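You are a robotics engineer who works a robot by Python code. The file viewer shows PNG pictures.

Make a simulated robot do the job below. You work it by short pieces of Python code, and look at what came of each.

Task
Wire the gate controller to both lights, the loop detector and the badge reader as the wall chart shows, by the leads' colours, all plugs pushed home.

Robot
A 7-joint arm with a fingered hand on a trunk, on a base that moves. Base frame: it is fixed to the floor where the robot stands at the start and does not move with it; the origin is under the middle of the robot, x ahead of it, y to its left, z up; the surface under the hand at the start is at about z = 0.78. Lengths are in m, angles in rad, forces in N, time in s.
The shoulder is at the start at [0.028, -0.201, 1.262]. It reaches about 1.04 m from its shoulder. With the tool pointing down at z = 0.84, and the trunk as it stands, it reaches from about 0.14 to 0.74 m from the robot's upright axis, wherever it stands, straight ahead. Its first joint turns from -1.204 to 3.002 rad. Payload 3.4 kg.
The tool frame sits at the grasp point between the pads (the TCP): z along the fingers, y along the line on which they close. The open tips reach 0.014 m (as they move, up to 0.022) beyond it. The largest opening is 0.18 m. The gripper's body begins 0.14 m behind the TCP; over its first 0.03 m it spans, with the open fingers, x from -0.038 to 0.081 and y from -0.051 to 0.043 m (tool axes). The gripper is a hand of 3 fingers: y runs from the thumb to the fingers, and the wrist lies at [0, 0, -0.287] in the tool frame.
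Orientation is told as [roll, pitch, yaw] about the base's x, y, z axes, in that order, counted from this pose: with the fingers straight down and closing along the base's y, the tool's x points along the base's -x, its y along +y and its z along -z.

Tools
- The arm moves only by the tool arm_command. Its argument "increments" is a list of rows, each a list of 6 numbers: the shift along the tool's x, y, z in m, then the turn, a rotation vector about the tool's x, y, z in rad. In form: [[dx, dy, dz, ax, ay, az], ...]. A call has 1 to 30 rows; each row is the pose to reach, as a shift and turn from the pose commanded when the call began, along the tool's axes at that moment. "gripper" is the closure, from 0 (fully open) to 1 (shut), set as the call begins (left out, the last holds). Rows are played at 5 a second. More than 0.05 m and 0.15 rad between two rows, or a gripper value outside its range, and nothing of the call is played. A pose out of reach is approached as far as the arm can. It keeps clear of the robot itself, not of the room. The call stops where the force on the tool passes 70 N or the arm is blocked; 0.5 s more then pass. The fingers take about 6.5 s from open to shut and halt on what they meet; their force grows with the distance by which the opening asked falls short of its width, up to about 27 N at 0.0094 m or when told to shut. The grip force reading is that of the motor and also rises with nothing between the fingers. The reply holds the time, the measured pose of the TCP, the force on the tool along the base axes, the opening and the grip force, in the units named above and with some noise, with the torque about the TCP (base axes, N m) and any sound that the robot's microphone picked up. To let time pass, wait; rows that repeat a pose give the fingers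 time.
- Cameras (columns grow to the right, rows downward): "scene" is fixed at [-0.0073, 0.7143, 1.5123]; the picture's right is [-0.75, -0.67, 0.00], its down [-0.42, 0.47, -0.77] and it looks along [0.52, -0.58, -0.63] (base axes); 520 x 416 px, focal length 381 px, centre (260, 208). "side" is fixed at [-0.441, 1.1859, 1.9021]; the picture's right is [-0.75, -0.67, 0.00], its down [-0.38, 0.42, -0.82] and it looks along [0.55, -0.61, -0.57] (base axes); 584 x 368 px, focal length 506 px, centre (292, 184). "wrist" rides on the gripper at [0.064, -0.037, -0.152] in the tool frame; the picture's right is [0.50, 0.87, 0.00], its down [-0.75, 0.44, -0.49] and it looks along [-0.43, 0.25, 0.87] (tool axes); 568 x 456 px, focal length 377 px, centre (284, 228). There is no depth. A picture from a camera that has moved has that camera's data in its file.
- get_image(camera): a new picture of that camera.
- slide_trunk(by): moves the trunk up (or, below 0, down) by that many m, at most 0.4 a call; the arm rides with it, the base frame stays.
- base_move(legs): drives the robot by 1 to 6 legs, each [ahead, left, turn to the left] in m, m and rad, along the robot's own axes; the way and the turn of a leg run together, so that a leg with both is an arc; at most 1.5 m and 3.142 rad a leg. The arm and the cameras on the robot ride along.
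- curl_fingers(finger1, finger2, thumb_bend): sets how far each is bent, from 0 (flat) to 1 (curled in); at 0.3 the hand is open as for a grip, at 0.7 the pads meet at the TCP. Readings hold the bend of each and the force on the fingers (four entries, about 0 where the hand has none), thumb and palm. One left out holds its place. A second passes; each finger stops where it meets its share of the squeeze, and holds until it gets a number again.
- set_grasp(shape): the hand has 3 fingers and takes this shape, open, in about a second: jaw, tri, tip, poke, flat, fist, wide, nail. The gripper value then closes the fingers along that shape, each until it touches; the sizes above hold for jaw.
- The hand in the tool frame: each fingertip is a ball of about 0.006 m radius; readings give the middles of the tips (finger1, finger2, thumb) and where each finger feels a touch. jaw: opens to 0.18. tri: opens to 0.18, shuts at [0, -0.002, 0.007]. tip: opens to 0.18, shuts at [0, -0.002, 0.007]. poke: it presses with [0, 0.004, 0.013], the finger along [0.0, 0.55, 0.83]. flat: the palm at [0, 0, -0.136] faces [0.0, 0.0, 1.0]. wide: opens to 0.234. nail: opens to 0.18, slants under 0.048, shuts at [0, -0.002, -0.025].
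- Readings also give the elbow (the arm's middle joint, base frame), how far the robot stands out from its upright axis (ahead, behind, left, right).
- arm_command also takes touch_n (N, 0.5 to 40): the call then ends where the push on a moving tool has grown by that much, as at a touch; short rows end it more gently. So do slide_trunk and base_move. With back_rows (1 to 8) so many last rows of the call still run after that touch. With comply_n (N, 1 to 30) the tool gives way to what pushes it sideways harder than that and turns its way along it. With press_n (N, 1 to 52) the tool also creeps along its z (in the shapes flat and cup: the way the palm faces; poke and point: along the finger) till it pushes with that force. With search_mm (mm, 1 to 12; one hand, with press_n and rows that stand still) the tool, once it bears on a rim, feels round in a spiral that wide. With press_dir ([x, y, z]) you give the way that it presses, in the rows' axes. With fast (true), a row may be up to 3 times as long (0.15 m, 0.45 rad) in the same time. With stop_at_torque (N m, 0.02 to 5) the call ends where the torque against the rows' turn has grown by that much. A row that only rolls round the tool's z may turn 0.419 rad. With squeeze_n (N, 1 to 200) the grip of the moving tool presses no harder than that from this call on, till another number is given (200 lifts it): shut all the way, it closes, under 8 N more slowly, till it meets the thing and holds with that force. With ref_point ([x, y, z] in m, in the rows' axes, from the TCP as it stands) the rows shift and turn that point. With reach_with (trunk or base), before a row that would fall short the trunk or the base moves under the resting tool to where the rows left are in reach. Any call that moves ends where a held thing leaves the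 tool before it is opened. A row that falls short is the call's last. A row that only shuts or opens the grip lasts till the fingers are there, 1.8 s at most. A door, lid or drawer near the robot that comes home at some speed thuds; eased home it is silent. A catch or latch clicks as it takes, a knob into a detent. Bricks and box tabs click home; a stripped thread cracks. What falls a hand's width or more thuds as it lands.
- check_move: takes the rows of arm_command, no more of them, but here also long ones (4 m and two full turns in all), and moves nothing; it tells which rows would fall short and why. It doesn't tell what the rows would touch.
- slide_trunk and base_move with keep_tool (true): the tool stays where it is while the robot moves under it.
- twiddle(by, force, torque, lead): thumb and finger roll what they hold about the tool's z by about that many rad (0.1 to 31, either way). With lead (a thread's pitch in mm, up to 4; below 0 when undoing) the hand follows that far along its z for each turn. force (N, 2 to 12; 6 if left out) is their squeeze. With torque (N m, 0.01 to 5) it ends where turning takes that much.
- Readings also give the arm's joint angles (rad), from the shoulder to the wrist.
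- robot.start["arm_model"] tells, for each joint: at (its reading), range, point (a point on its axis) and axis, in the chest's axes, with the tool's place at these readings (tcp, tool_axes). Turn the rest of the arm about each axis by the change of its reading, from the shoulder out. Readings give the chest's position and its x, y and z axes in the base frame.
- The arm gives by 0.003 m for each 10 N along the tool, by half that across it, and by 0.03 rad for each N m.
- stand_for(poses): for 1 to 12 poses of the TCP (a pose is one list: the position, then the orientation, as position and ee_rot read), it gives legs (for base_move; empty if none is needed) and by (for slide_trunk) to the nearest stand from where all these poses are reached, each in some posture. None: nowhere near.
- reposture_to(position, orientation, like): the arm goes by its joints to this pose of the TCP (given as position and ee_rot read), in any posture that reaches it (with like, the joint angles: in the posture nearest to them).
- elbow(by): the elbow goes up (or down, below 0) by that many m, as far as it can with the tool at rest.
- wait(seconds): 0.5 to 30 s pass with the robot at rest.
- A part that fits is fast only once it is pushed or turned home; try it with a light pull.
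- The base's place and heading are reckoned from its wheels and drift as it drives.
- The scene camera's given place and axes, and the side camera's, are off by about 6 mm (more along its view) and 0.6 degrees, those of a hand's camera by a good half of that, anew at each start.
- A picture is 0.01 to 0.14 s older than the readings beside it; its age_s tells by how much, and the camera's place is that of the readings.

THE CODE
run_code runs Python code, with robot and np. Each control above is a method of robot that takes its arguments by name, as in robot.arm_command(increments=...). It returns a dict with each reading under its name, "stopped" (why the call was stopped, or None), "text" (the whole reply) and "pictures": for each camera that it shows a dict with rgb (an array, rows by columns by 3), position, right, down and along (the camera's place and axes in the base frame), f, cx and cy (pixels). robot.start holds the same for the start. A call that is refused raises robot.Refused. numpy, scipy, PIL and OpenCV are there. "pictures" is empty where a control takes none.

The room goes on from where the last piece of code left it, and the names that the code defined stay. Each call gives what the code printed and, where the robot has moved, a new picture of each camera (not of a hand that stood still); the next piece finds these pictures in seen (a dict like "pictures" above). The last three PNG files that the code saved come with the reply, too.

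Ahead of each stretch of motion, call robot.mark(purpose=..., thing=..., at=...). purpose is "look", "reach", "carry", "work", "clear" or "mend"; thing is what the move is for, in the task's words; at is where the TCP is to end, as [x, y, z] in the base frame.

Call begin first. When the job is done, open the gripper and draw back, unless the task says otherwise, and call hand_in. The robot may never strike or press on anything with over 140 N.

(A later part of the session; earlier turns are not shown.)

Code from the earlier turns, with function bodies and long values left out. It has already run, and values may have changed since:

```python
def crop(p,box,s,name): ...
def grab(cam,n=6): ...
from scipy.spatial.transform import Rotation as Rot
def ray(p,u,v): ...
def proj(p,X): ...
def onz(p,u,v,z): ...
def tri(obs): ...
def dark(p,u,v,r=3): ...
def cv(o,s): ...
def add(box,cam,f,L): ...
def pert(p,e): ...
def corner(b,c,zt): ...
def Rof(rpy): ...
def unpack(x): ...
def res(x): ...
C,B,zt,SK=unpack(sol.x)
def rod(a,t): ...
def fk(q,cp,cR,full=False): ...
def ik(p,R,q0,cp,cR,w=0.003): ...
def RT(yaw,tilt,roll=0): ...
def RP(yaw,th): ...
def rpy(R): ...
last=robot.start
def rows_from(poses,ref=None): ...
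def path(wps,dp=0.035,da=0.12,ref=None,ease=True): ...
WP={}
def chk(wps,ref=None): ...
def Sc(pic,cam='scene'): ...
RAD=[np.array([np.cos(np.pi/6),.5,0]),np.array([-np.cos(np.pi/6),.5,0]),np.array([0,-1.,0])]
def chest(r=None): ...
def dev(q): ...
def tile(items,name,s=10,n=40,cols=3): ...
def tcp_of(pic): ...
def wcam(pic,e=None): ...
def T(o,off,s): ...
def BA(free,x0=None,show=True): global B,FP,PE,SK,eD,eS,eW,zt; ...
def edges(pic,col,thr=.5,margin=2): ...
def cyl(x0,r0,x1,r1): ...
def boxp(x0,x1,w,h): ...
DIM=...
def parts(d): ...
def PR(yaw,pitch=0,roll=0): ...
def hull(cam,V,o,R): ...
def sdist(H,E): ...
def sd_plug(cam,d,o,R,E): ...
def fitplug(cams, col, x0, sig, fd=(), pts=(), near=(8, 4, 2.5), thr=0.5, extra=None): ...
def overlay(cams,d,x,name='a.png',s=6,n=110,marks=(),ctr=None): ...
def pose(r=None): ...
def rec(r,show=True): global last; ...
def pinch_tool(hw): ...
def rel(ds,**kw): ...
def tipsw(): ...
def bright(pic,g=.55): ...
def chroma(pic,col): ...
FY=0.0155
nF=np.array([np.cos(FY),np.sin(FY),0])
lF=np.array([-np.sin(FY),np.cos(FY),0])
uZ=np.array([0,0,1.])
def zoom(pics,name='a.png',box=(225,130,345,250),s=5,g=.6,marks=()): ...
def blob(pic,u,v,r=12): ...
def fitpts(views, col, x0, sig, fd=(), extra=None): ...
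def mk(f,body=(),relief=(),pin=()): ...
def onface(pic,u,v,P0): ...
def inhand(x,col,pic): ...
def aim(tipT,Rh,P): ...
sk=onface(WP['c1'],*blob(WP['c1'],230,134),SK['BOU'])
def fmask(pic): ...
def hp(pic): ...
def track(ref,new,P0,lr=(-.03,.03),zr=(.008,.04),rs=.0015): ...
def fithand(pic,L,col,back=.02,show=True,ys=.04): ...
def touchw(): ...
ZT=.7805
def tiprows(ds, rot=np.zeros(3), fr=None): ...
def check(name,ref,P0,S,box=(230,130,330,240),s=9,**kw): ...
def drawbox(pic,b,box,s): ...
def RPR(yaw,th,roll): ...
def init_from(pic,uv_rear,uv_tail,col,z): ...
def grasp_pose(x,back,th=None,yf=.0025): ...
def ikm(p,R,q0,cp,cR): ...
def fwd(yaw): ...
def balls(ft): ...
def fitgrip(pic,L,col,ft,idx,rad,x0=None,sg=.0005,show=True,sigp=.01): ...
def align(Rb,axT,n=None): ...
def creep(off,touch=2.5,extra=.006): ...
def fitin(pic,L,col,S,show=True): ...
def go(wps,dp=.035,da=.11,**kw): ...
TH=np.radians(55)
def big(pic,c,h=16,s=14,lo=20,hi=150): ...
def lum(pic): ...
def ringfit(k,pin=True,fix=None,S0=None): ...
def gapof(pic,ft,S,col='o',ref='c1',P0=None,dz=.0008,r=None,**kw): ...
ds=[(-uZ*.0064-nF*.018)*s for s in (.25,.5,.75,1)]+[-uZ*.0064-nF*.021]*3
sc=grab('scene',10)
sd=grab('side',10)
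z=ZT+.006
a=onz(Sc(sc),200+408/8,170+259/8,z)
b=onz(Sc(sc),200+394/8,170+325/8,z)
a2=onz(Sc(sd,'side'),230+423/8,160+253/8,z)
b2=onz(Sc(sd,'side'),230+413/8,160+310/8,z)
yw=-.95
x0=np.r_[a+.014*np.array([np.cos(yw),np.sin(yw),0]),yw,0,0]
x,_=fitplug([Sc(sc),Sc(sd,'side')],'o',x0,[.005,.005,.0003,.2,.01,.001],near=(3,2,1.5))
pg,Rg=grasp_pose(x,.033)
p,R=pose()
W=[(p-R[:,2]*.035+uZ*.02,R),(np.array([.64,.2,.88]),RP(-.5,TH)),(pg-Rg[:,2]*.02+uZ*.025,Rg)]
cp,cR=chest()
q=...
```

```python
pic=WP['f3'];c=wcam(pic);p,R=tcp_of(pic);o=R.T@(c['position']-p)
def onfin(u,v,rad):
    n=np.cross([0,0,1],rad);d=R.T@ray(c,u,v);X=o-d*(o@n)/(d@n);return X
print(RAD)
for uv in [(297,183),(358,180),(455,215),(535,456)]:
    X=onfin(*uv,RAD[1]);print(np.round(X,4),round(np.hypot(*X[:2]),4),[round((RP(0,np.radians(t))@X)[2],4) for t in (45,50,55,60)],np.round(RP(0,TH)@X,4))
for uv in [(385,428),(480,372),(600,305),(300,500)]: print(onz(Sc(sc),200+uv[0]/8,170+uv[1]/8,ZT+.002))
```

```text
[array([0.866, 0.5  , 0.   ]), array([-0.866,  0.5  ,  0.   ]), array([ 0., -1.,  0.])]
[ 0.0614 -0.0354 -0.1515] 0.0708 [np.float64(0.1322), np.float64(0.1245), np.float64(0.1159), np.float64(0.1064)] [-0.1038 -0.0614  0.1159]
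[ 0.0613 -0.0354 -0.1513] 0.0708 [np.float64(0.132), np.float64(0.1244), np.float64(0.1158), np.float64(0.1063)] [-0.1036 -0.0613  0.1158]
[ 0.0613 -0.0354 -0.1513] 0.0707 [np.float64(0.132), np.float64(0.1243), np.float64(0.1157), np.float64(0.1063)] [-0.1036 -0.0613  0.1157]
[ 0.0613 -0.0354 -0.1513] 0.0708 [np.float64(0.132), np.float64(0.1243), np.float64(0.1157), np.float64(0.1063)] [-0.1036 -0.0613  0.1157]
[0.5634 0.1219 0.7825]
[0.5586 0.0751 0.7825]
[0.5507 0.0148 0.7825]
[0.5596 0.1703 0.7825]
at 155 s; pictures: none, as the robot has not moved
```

```python
for uv in [(297,183),(358,180),(455,215),(535,456)]:
    X=onfin(*uv,RAD[0]);print(np.round(X,4),round(np.hypot(*X[:2]),4),[round(float((RP(0,np.radians(t))@X)[2]),4) for t in (45,50,55,60,65)],np.round(RP(0,TH)@X,4))
```

```text
[0.0059 0.0034 0.013 ] 0.0068 [-0.0116, -0.011, -0.0102, -0.0094, -0.0086] [ 0.0087 -0.0059 -0.0102]
[ 0.0283  0.0164 -0.0153] 0.0327 [-0.0007, -0.0027, -0.0046, -0.0065, -0.0083] [-0.022  -0.0283 -0.0046]
[ 0.0447  0.0258 -0.0632] 0.0517 [0.0264, 0.0208, 0.0151, 0.0092, 0.0033] [-0.0666 -0.0447  0.0151]
[ 0.0338  0.0195 -0.1219] 0.039 [0.0724, 0.0634, 0.0539, 0.044, 0.0338] [-0.111  -0.0338  0.0539]
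at 155 s; pictures: none, as the robot has not moved
```

```python
p,R=pose()
robot.mark(purpose='clear',thing='orange plug in the loop detector',at=[float(a) for a in p+uZ*.03-nF*.02])
rel([[0,0,0],uZ*.008-nF*.003,uZ*.03-nF*.02],gripper=.885)
robot.mark(purpose='reach',thing='orange lead, free plug',at=[float(a) for a in pg])
go([(np.array([.635,.2,.875]),RP(-.5,TH)),(pg-Rg[:,2]*.012+uZ*.025,Rg),(pg+uZ*.006,Rg)])
WP['o1']=grab('wrist',8)
x,_=fitplug([wcam(WP['o1'])],'o',x,[.005,.005,.0005,.2,.01,.001])
overlay([wcam(WP['o1'])],DIM['o'],x,s=7,n=130)
```

```text
TCP [0.6634 0.3455 0.8589] [-0.9619  0.0024  1.5667] {'stopped': None, 't': 156.0, 'wrist_force': [0.2, 0.2, -0.5], 'moment': [0.05, 0.01, 0.0], 'gripper_width': 0.0205, 'grasp_force': 0.0, 'bend': [0.65, 0.65, 0.65], 'finger forces': [0.0, 0.1, 0.1, 0.0, 0.0, 0.0], 'fingertips': [[0.015, 0.0083, 0.0081], [-0.015, 0.0097, 0.0073], [0.0001, -0.0171, 0.0073]], 'joint angles': [2.032, 0.295, -1.822, 1.977, -2.386, 1.485, 1.813], 'elbow': [0.4455, 0.0179, 1.1652]}
TCP [0.6036 0.0697 0.8047] [-0.9563 -0.0002  0.6167] {'stopped': None, 't': 158.8, 'wrist_force': [-0.2, 0.7, -0.5], 'moment': [-0.01, 0.02, 0.01], 'gripper_width': 0.0205, 'grasp_force': 0.0, 'bend': [0.65, 0.65, 0.65], 'finger forces': [0.0, 0.1, 0.1, 0.0, 0.1, 0.0], 'fingertips': [[0.015, 0.0083, 0.0081], [-0.015, 0.0097, 0.0073], [0.0001, -0.0171, 0.0073]], 'joint angles': [2.068, 0.436, -2.103, 1.927, -2.105, 1.829, 2.421], 'elbow': [0.4284, -0.0356, 1.1661]}
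fit [ 0.6307  0.0349  0.7862 -0.9518 -0.0002 -0.    ] bias -0.2 {} n [169] rms 0.46 sd [0.0005 0.0003 0.0005 0.0047 0.0077 0.001 ]
at 159 s; pictures: scene, wrist, side, a.png
```

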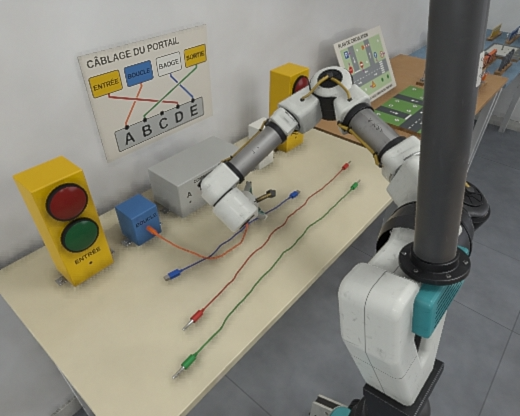

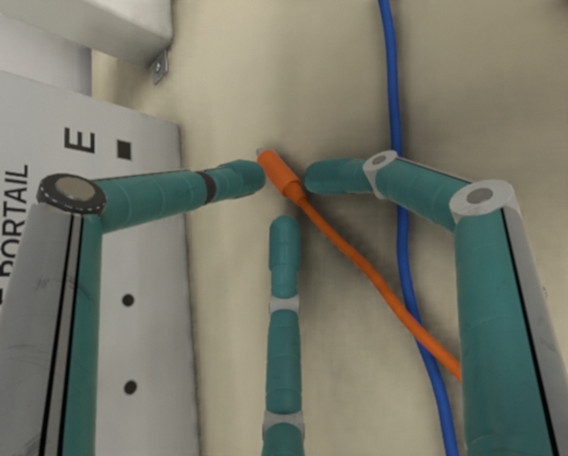

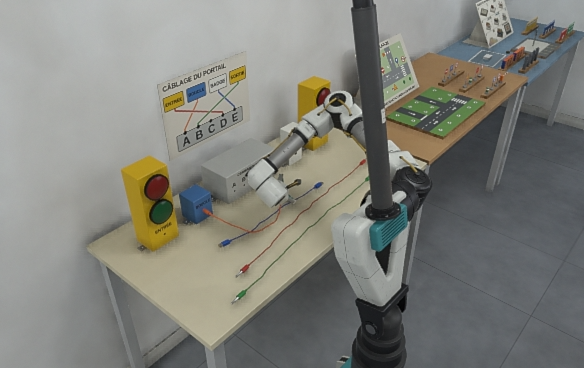

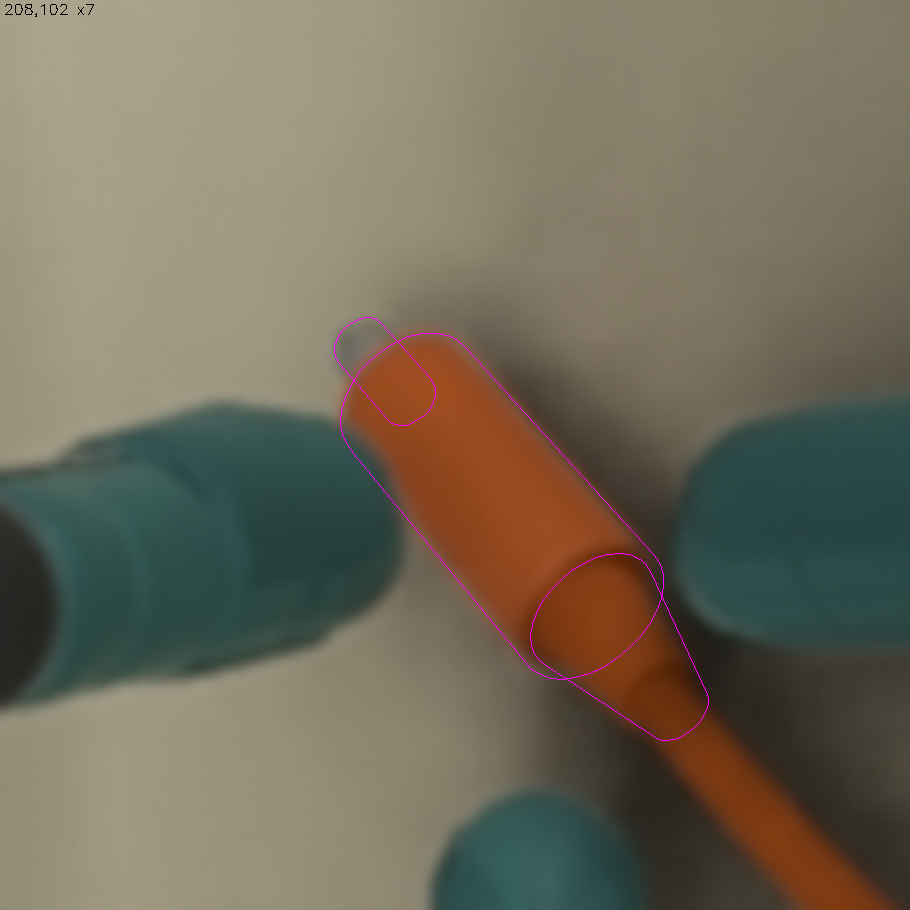

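```python
import linecache
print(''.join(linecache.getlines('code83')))
for k in ['s7','s8']:
    p_,R_=tcp_of(WP[k]);yw=rpy(R_)[2]-np.pi/2
    xs,_=fitplug([wcam(WP[k])],'o',np.r_[p_[:2]+.037*np.array([np.cos(yw),np.sin(yw)]),ZT+.006,yw,0,0],[.005,.005,.0005,.2,.01,.001])
    print(k,p_,yw,PR(xs[3]).T@(p_-xs[:3]))
pg,Rg=grasp_pose(x,.033);p,R=tcp_of(WP['o1']);print(PR(x[3]).T@(pg-x[:3]),pg-p)
```

```text
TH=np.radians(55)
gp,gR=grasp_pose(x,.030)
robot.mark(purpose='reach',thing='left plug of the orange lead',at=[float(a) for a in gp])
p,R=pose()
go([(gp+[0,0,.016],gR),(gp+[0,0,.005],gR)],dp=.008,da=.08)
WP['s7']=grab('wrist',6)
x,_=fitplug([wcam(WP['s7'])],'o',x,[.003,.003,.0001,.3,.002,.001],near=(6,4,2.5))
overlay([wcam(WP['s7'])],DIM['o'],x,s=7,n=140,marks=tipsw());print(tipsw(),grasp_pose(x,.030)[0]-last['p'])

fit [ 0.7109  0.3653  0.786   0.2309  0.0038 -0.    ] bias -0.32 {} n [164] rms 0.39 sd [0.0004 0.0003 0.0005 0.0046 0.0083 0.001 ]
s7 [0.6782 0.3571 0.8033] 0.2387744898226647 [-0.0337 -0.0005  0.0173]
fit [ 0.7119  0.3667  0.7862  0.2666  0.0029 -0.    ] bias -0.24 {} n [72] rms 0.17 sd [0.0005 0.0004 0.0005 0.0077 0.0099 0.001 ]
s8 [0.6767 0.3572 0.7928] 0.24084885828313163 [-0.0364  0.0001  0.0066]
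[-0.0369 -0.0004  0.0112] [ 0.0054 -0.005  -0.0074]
at 159 s; pictures: none, as the robot has not moved
```

```python
def pick(x,back,pic,g=.937,curl=.725,touch=8,deep=.008):
    pg,Rg=grasp_pose(x,back);p,R=tcp_of(pic);d=pg-p;w=Rot.from_matrix(Rg@R.T).as_rotvec();w=np.array([0,0,w[2]]);n=int(np.ceil((-d[2]+deep)/.0015));k=max(1,min(3,int(np.linalg.norm(d[:2])/.002)))
    rel([np.r_[d[:2]*min(1,(i+1)/k),-(i+1)*.0015,w*min(1,(i+1)/k)] for i in range(n)],touch_n=touch,gripper=g)
    assert last['stopped'],'no touch';print(tipsw(),touchw())
    if max(np.array(tipsw())[:2,2])>ZT+.011: raise RuntimeError('stopped high')
    rec(robot.curl_fingers(finger1=curl,finger2=curl));print(tipsw(),touchw())
pick(x,.031,WP['o1'])
WP['o2']=grab('wrist',8)
zoom([WP['o2']],box=(220,120,340,240),s=8)
x2,_=fitplug([wcam(WP['o2'])],'o',x,[.005,.005,.0005,.2,.02,.001])
```

```text
TCP [0.6113 0.0623 0.7949] [-0.9579 -0.0018  0.6179] {'stopped': "stopped in row 11: the force on the tool changed by as much as was asked; the commanded pose now lies on the row's line, as far along as the tool got", 't': 161.7, 'wrist_force': [-0.9, -0.5, 7.0], 'moment': [-0.02, 0.03, 0.0], 'gripper_width': 0.0096, 'grasp_force': 0.0, 'bend': [0.68, 0.68, 0.68], 'finger forces': [4.1, 3.2, 0.1, 0.1, 0.0, 0.0], 'fingertips': [[0.0102, 0.005, 0.0084], [-0.0102, 0.0054, 0.0066], [-0.0001, -0.0117, 0.008]], 'touch': [[0.0175, 0.0132, 0.0083], [-0.0171, 0.0131, 0.0079], None], 'joint angles': [2.051, 0.447, -2.114, 1.909, -2.133, 1.81, 2.409], 'elbow': [0.4309, -0.042, 1.1585], 'stopped in row 11': "the force on the tool changed by as much as was asked; the commanded pose now lies on the row's line, as far along as the tool got"}
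[[0.6053 0.0531 0.786 ]
 [0.621  0.0663 0.7867]
 [0.6191 0.0515 0.7999]] [array([0.5966, 0.0528, 0.7793]), array([0.6247, 0.0731, 0.7797]), None]
TCP [0.6109 0.0601 0.7925] [-0.9578 -0.0024  0.618 ] {'stopped': None, 't': 162.6, 'wrist_force': [0.0, -0.3, -0.4], 'mean force': [-0.23, -0.24, 1.67], 'moment': [0.01, 0.0, 0.02], 'gripper_width': 0.0011, 'grasp_force': 5.7, 'bend': [0.7, 0.7, 0.68], 'finger forces': [5.2, 5.1, 0.0, 0.0, 0.1, 0.0], 'fingertips': [[0.0075, 0.0018, 0.0058], [-0.0074, 0.0023, 0.0065], [-0.0001, -0.0117, 0.008]], 'touch': [[0.004, 0.0014, 0.0082], [-0.0026, 0.002, 0.0083], None], 'joint angles': [2.049, 0.449, -2.115, 1.913, -2.135, 1.808, 2.412], 'elbow': [0.4308, -0.043, 1.1584]}
[[0.6069 0.0528 0.7877]
 [0.6192 0.0612 0.7869]
 [0.6186 0.0494 0.7975]] [array([0.611 , 0.053 , 0.7867]), array([0.6163, 0.057 , 0.7861]), None]
fit [ 0.6327  0.03    0.786  -0.9215 -0.0052 -0.    ] bias -0.2 {} n [79] rms 0.19 sd [0.0005 0.0003 0.0005 0.0101 0.0189 0.001 ]
at 163 s; pictures: scene, wrist, side, a.png
```

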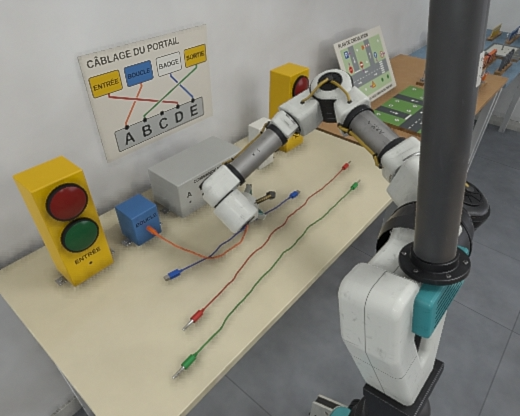

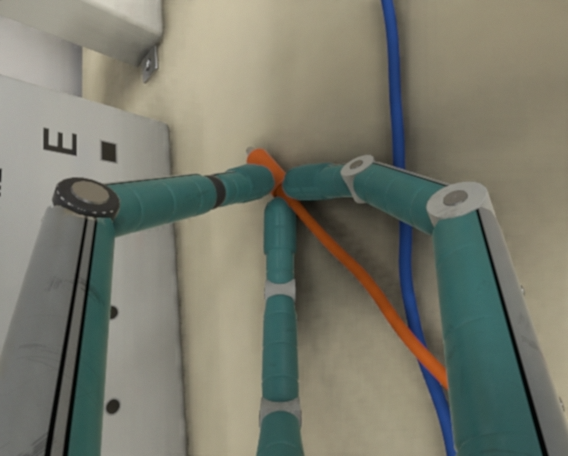

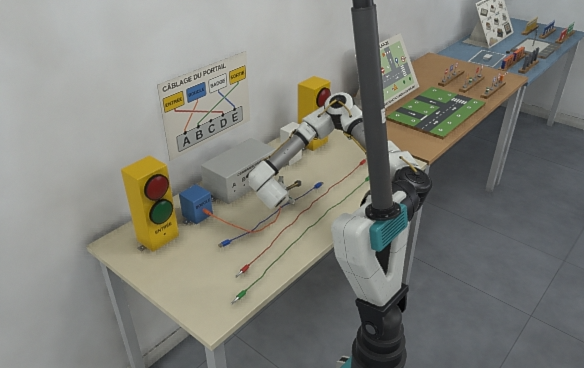

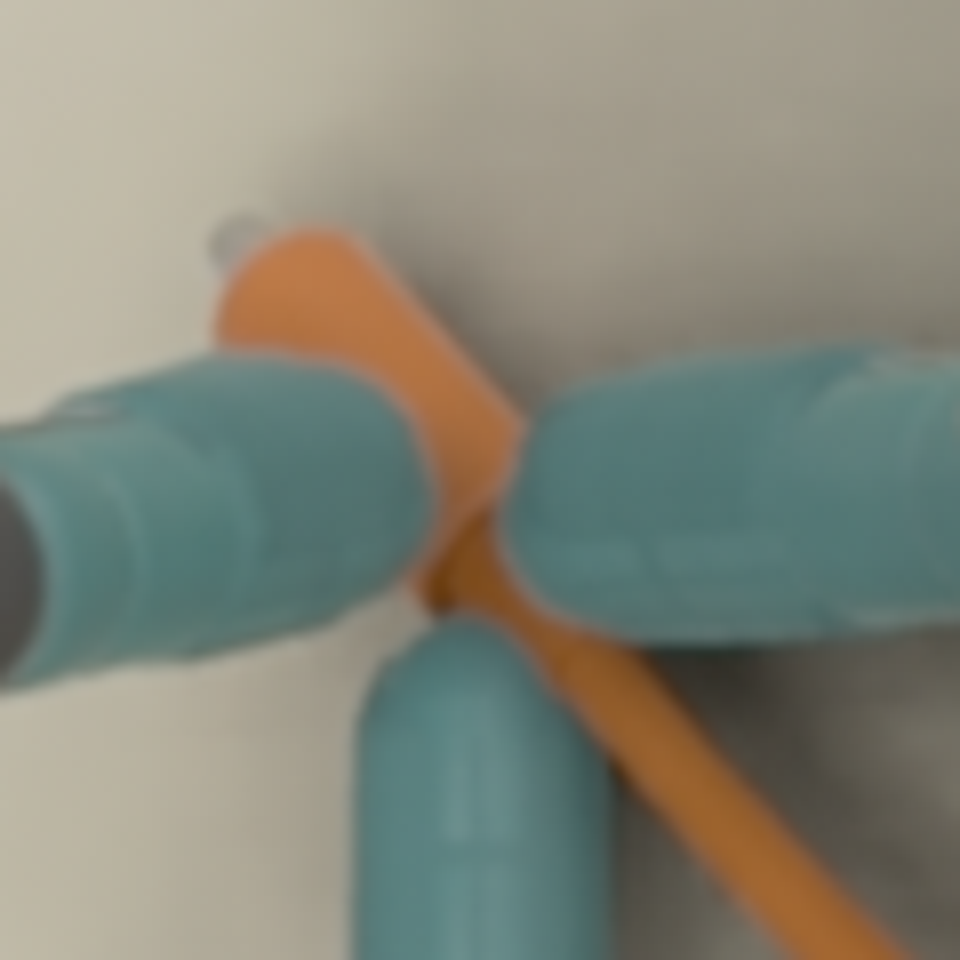

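```python
tipT,RpT=inhand(x2,'o',WP['o2']);print(tipT)
p,R=pose();Rs_=RP(FY-.025,TH);tgt=SK['A']-nF*.012-Rs_@tipT
robot.mark(purpose='carry',thing='orange plug, to socket A of the gate controller',at=[float(a) for a in tgt])
r=go([(p+[0,.002,.012],R),(np.array([.628,.135,.83]),RP(-.45,TH)),(tgt-nF*.012,Rs_),(tgt,Rs_)],dp=.014,da=.09)
WP['o3']=grab('wrist',12)
zoom([WP['o3']],box=(210,100,340,230),s=7,marks=[SK['A'],last['p']+last['R']@tipT])
```

```text
[-0.0006 -0.0208  0.0411]
TCP [0.666  0.1992 0.8297] [-0.9598  0.0027  1.5628] {'stopped': None, 't': 165.9, 'wrist_force': [0.1, 0.4, 0.0], 'moment': [-0.01, 0.04, 0.0], 'gripper_width': 0.0012, 'grasp_force': 5.3, 'bend': [0.7, 0.7, 0.68], 'finger forces': [5.2, 5.1, 0.0, 0.1, 0.1, 0.0], 'fingertips': [[0.0075, 0.0018, 0.0058], [-0.0074, 0.0023, 0.0065], [-0.0001, -0.0117, 0.008]], 'touch': [[0.0037, 0.0035, 0.0081], [-0.003, 0.0027, 0.0081], None], 'joint angles': [2.241, 0.565, -2.168, 2.173, -2.475, 1.222, 1.922], 'elbow': [0.3929, -0.0819, 1.2094]}
at 166 s; pictures: scene, wrist, side, a.png
```

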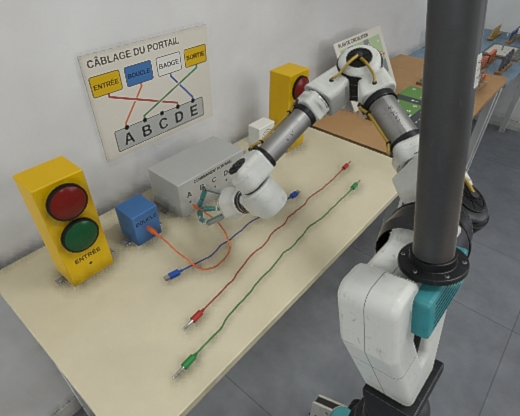

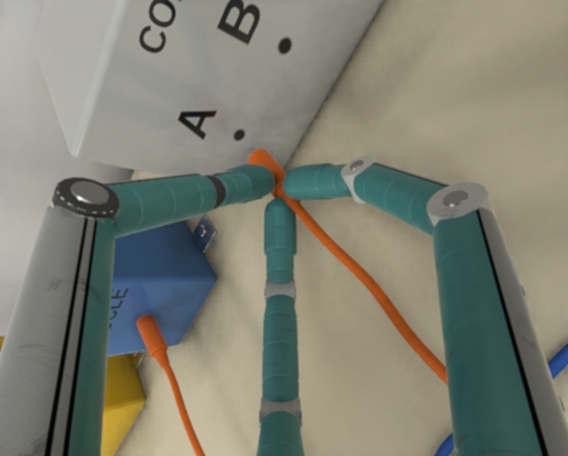

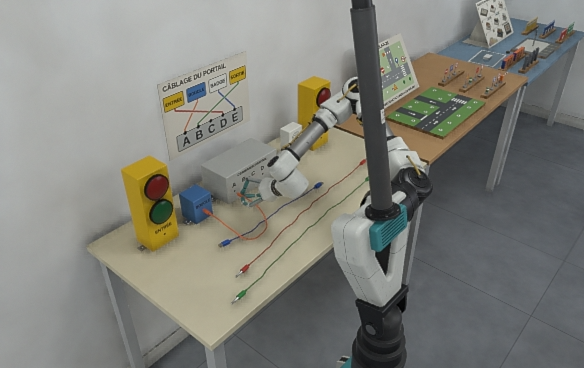

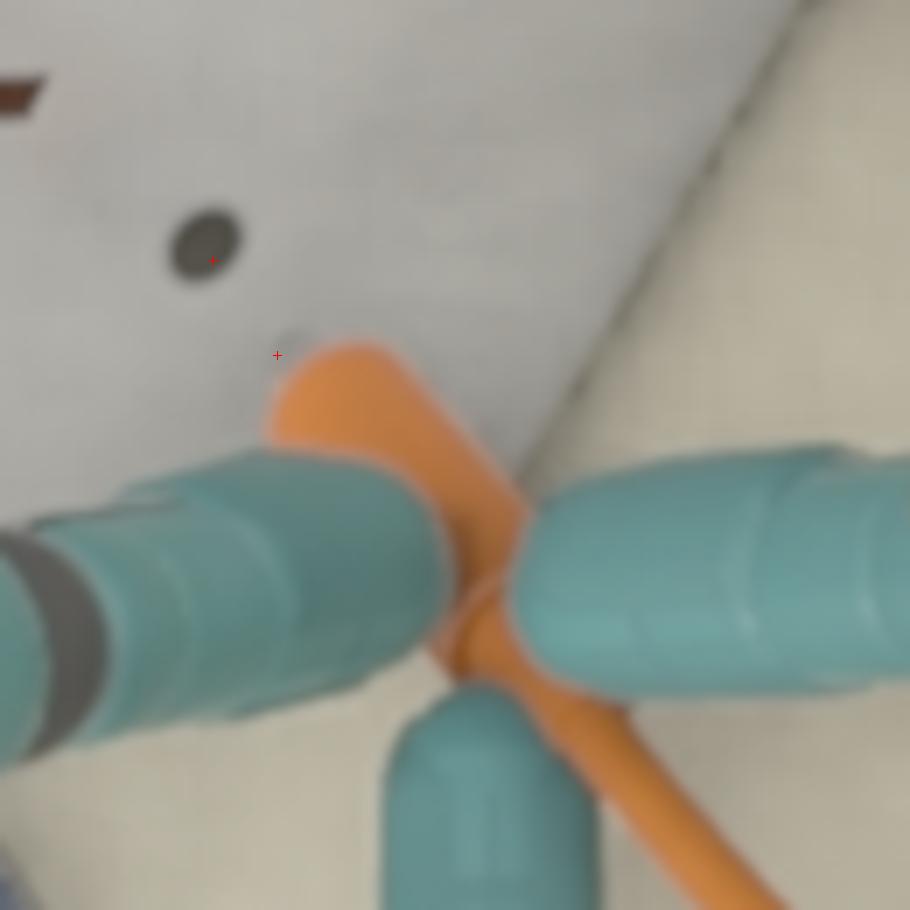

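```python
def refit(pic,col,tipT0,RpT0,back,sig=(.1,.1,.001),**kw):
    p,R=tcp_of(pic);pl=DIM[col]['pl'];piv=p+R@(tipT0-RpT0[:,0]*(pl+back));Rp=R@RpT0;y_,p_,r_=Rot.from_matrix(Rp).as_euler('ZYX')
    x,_=fitplug([wcam(pic)],col,np.r_[piv+Rp[:,0]*back,y_,-p_,r_],[.01,.01,.01,*sig],extra=lambda o,Q:(o-Q[:,0]*back-piv)/.0002,**kw);return x
def faceoff(v): return np.array([v@nF,v@lF,v[2]])
x3=refit(WP['o3'],'o',tipT,RpT,.0335,near=(4,2.5,2))
tipT,RpT=inhand(x3,'o',WP['o3'])
uv=blob(WP['o3'],239.3,135);skA=onface(WP['o3'],*uv,SK['A']);uvB=blob(WP['o3'],285,46);skB=onface(WP['o3'],*uvB,SK['B']);print(skA,skB,np.linalg.norm(skA-skB))
p,R=tcp_of(WP['o3']);off=faceoff(p+R@tipT-skA);print(off,tipT)
overlay([wcam(WP['o3'])],DIM['o'],x3,s=7,n=130)
# face/table edge
for uv in [(210+800/7,100+8/7),(210+660/7,100+250/7),(210+535/7,100+455/7)]: print(faceoff(onz(wcam(WP['o3']),*uv,ZT)-skA))
```

```text
fit [ 0.7032  0.1991  0.8224  0.0179 -0.0276 -0.0051] bias -0.44 {} n [78] rms 0.2 sd [0.0002 0.0001 0.0002 0.0059 0.0089 0.001 ]
[0.7243 0.1975 0.8242] [0.725  0.1476 0.8242] 0.04988730637882356
[-0.0127  0.0019 -0.002 ] [-0.0005 -0.02    0.0417]
[ 0.0011 -0.0351 -0.0437]
[ 0.0007 -0.012  -0.0437]
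[ 0.0011  0.0096 -0.0437]
at 166 s; pictures: a.png
```

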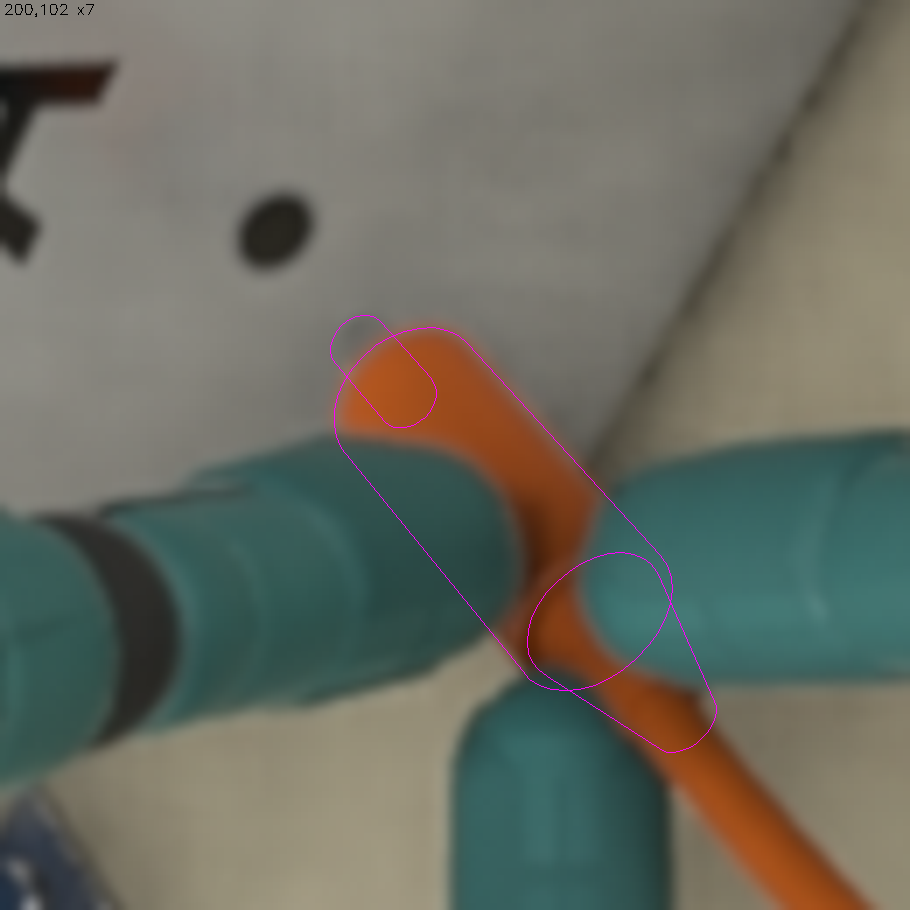

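```python
robot.mark(purpose='work',thing='orange plug into socket A of the gate controller',at=[.686,.197,.831])
d=-lF*off[1]-uZ*off[2]+nF*(-off[0]-.004)
rel([d*s for s in (.35,.7,1)])
kwA=dict(lr=(-.065,.02),zr=(.008,.04))
off=check('o4','o3',SK['A'],skA,box=(225,125,305,205),s=11,**kwA)
```

```text
TCP [0.6739 0.1978 0.8307] [-0.9581  0.0047  1.5627] {'stopped': None, 't': 167.1, 'wrist_force': [0.2, 0.2, -0.8], 'moment': [-0.03, 0.0, -0.04], 'gripper_width': 0.0012, 'grasp_force': 4.8, 'bend': [0.7, 0.7, 0.68], 'finger forces': [5.1, 5.2, 0.0, 0.1, 0.1, 0.0], 'fingertips': [[0.0075, 0.0018, 0.0058], [-0.0074, 0.0023, 0.0065], [-0.0001, -0.0117, 0.008]], 'touch': [[0.0036, 0.0031, 0.0079], [-0.0027, 0.003, 0.0072], None], 'joint angles': [2.239, 0.571, -2.166, 2.147, -2.47, 1.201, 1.899], 'elbow': [0.3922, -0.0868, 1.2076]}
tip-socket (in,left,up) if unslipped [-0.0038 -0.0003 -0.0007] e [ 0.0011 -0.0007  0.0004  0.0022 -0.0009 -0.0008] 0.08
at 167 s; pictures: scene, wrist, side, a.png
```

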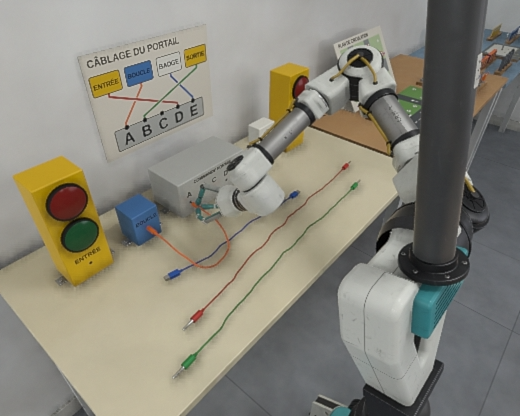

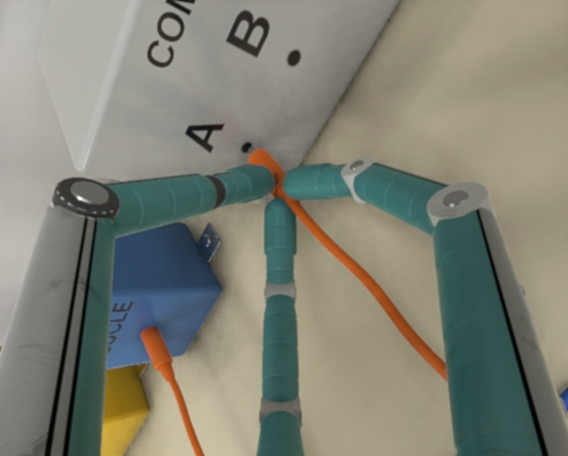

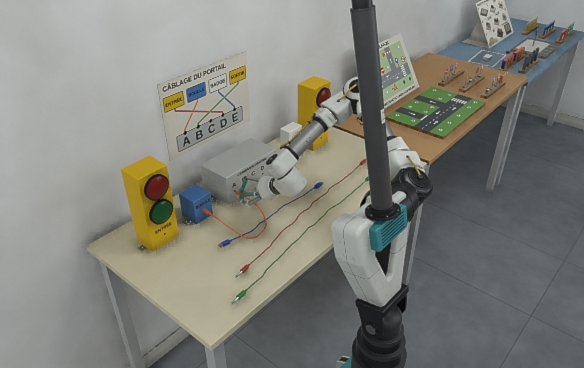

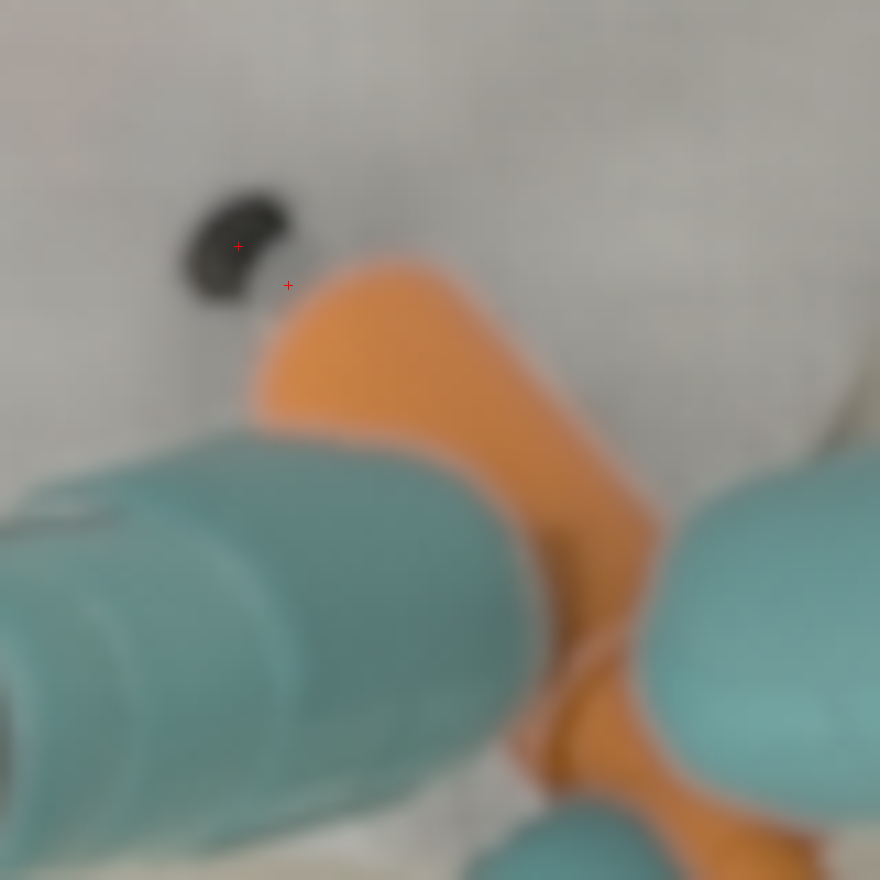

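```python
lat=-lF*off[1]-uZ*off[2]
rel([lat+nF*s for s in (.001,.0025,.004,.0055,.007)]+[lat+nF*.009+uZ*.0006]*3)
off=check('o5','o3',SK['A'],skA,box=(225,125,305,205),s=11,**kwA);print(gapof(WP['o5'],last['fingertips'],skA,ref='o3',P0=SK['A'],**kwA))
```

```text
TCP [0.6809 0.1987 0.8319] [-0.9548  0.0026  1.562 ] {'stopped': None, 't': 168.8, 'wrist_force': [-6.5, 0.0, -0.9], 'mean force': [-4.84, -0.14, -0.7], 'moment': [-0.02, 0.05, 0.01], 'gripper_width': 0.0031, 'grasp_force': 5.8, 'bend': [0.69, 0.69, 0.68], 'finger forces': [6.1, 5.9, 0.0, 0.0, 0.0, 0.1], 'fingertips': [[0.0075, 0.004, 0.0066], [-0.0071, 0.0042, 0.0065], [-0.0001, -0.0117, 0.008]], 'touch': [[0.0038, 0.0054, 0.0083], [-0.0025, 0.0051, 0.0078], None], 'joint angles': [2.234, 0.564, -2.171, 2.121, -2.464, 1.18, 1.89], 'elbow': [0.3951, -0.0841, 1.2106]}
tip-socket (in,left,up) if unslipped [0.0029 0.0007 0.0004] e [ 0.0006 -0.0005  0.0004  0.0003 -0.0005 -0.    ] 0.11
{'gap': np.float64(6.8), 'pitch_up': 0.024, 'yaw': -0.027, 'fing': 39.5, 't': np.float64(1.15)}
at 169 s; pictures: scene, wrist, side, a.png
```

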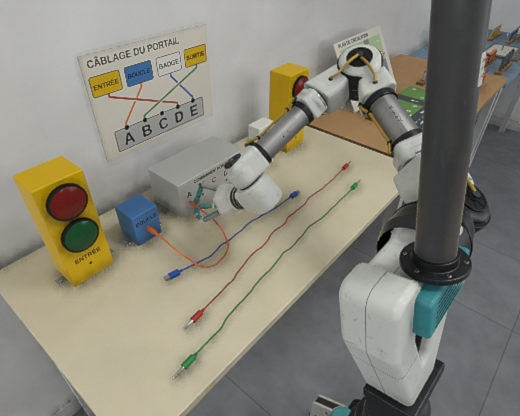

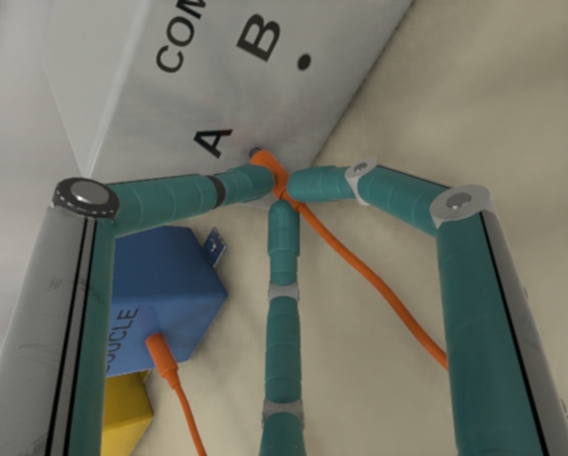

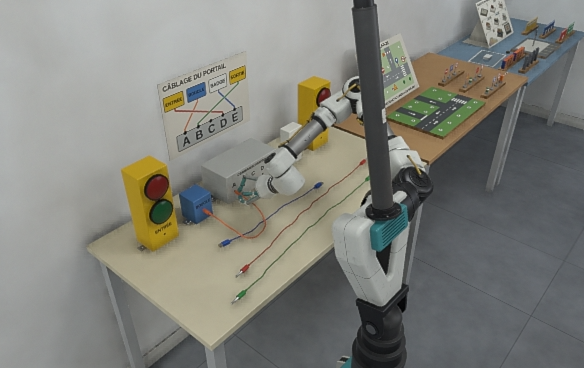

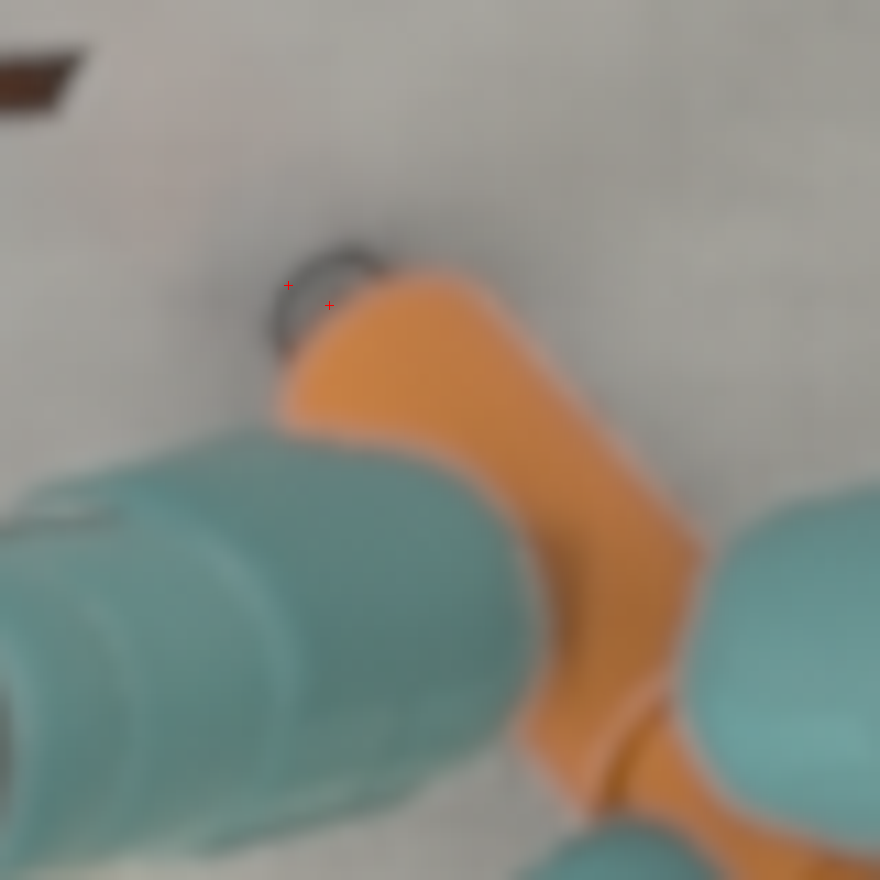

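```python
rel([nF*s+uZ*u-lF*l for s,u,l in [(.003,.0015,.0007),(.006,.0027,.0012),(.009,.0034,.0015),(.012,.0037,.0016),(.0155,.0039,.0016),(.0155,.0039,.0016),(.0155,.0039,.0016)]])
off=check('o6','o3',SK['A'],skA,box=(225,125,305,205),s=11,**kwA);print(gapof(WP['o6'],last['fingertips'],skA,ref='o3',P0=SK['A'],**kwA))
```

```text
TCP [0.6932 0.1968 0.836 ] [-0.9491  0.0034  1.5628] {'stopped': None, 't': 170.2, 'wrist_force': [-14.5, -0.3, 1.7], 'mean force': [-13.58, -0.58, 0.72], 'moment': [-0.02, 0.12, -0.05], 'gripper_width': 0.0059, 'grasp_force': 10.3, 'bend': [0.68, 0.69, 0.68], 'finger forces': [10.5, 9.8, 0.0, 0.0, 0.0, 0.0], 'fingertips': [[0.0082, 0.0067, 0.0076], [-0.007, 0.0071, 0.0059], [-0.0001, -0.0117, 0.008]], 'touch': [[0.0051, 0.0068, 0.0089], [-0.0046, 0.0074, 0.0095], None], 'joint angles': [2.238, 0.569, -2.166, 2.082, -2.44, 1.147, 1.85], 'elbow': [0.3885, -0.085, 1.2111], 'heard': 'snap'}
tip-socket (in,left,up) if unslipped [ 0.0133 -0.0005  0.0041] e [-0.0011  0.0004  0.0003 -0.0001 -0.0002  0.0004] 0.11
{'gap': np.float64(2.0), 'pitch_up': -0.02, 'yaw': 0.018, 'fing': 30.5, 't': np.float64(-5.75)}
at 170 s; pictures: scene, wrist, side, a.png
```

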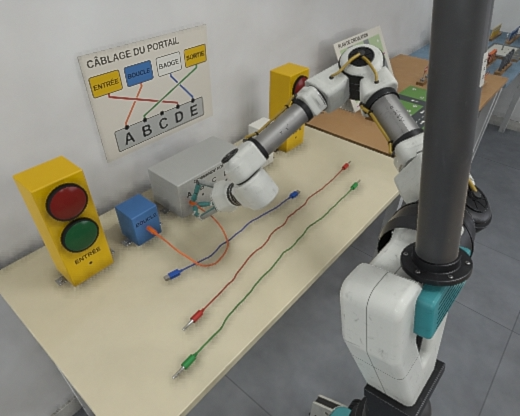

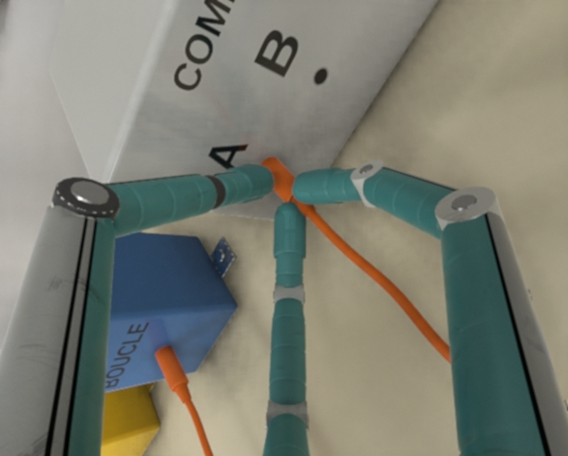

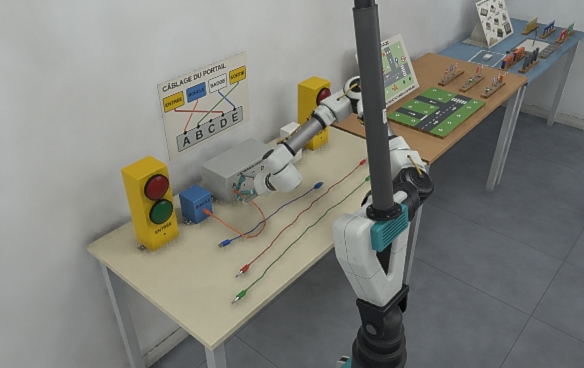

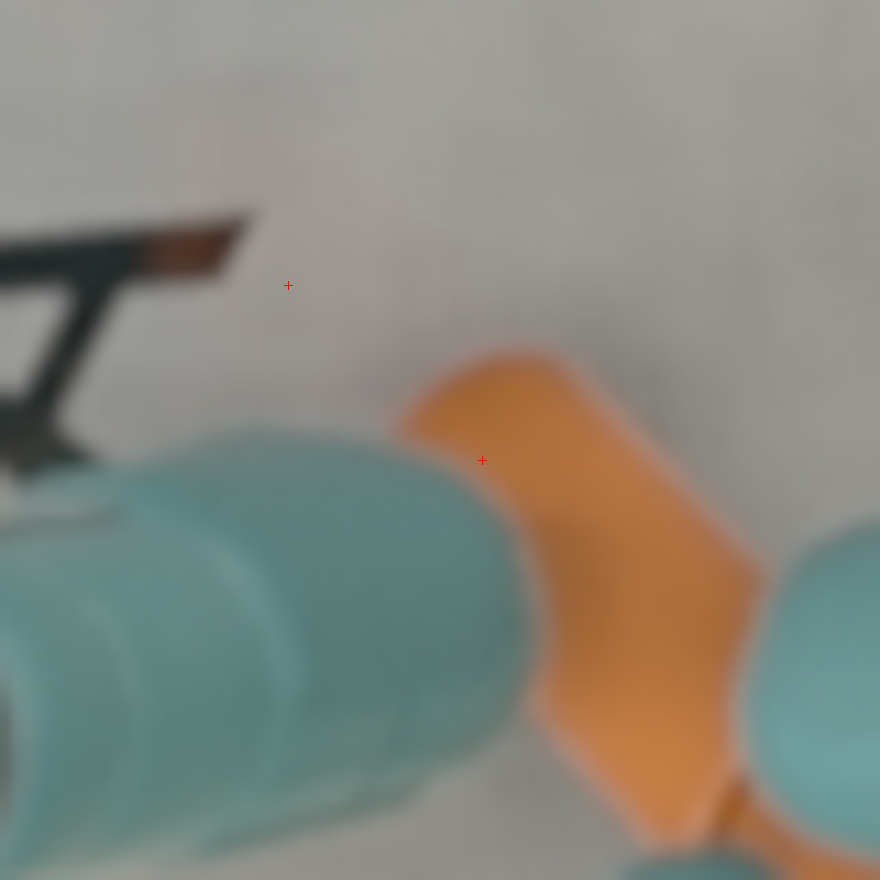

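```python
b_=-uZ*.0041-nF*.012+lF*.0008
rel([b_*s for s in (.33,.67,1)]+[b_-nF*.003]*3)
off=check('o7','o3',SK['A'],skA,box=(225,125,305,205),s=8,**kwA);print(gapof(WP['o7'],last['fingertips'],skA,ref='o3',P0=SK['A'],**kwA))
sc=grab('scene',10);sd=grab('side',10)
crop(sc,(140,160,320,300),6,'b.png');crop(sd,(190,150,350,270),6,'c.png')
```

```text
TCP [0.6868 0.1982 0.8336] [-0.9619  0.0007  1.5619] {'stopped': None, 't': 171.5, 'wrist_force': [3.7, -1.3, 1.6], 'mean force': [3.58, 0.18, 0.35], 'moment': [0.03, -0.05, -0.02], 'gripper_width': 0.0013, 'grasp_force': 4.2, 'bend': [0.7, 0.7, 0.68], 'finger forces': [4.2, 4.0, 0.0, 0.0, 0.0, 0.0], 'fingertips': [[0.0074, 0.0021, 0.0064], [-0.0069, 0.0039, 0.0057], [-0.0001, -0.0117, 0.008]], 'touch': [[0.0041, 0.0027, 0.0082], [-0.0032, 0.004, 0.0077], None], 'joint angles': [2.248, 0.564, -2.176, 2.115, -2.463, 1.175, 1.89], 'elbow': [0.3913, -0.0818, 1.2089]}
tip-socket (in,left,up) if unslipped [ 0.0082 -0.0006  0.0011] e [ 0.     -0.0012 -0.0009 -0.0005  0.      0.0002] 0.11
{'gap': np.float64(2.1), 'pitch_up': -0.019, 'yaw': 0.008, 'fing': 34.0, 't': np.float64(-6.0)}
at 172 s; pictures: scene, wrist, side, a.png, b.png, c.png
```

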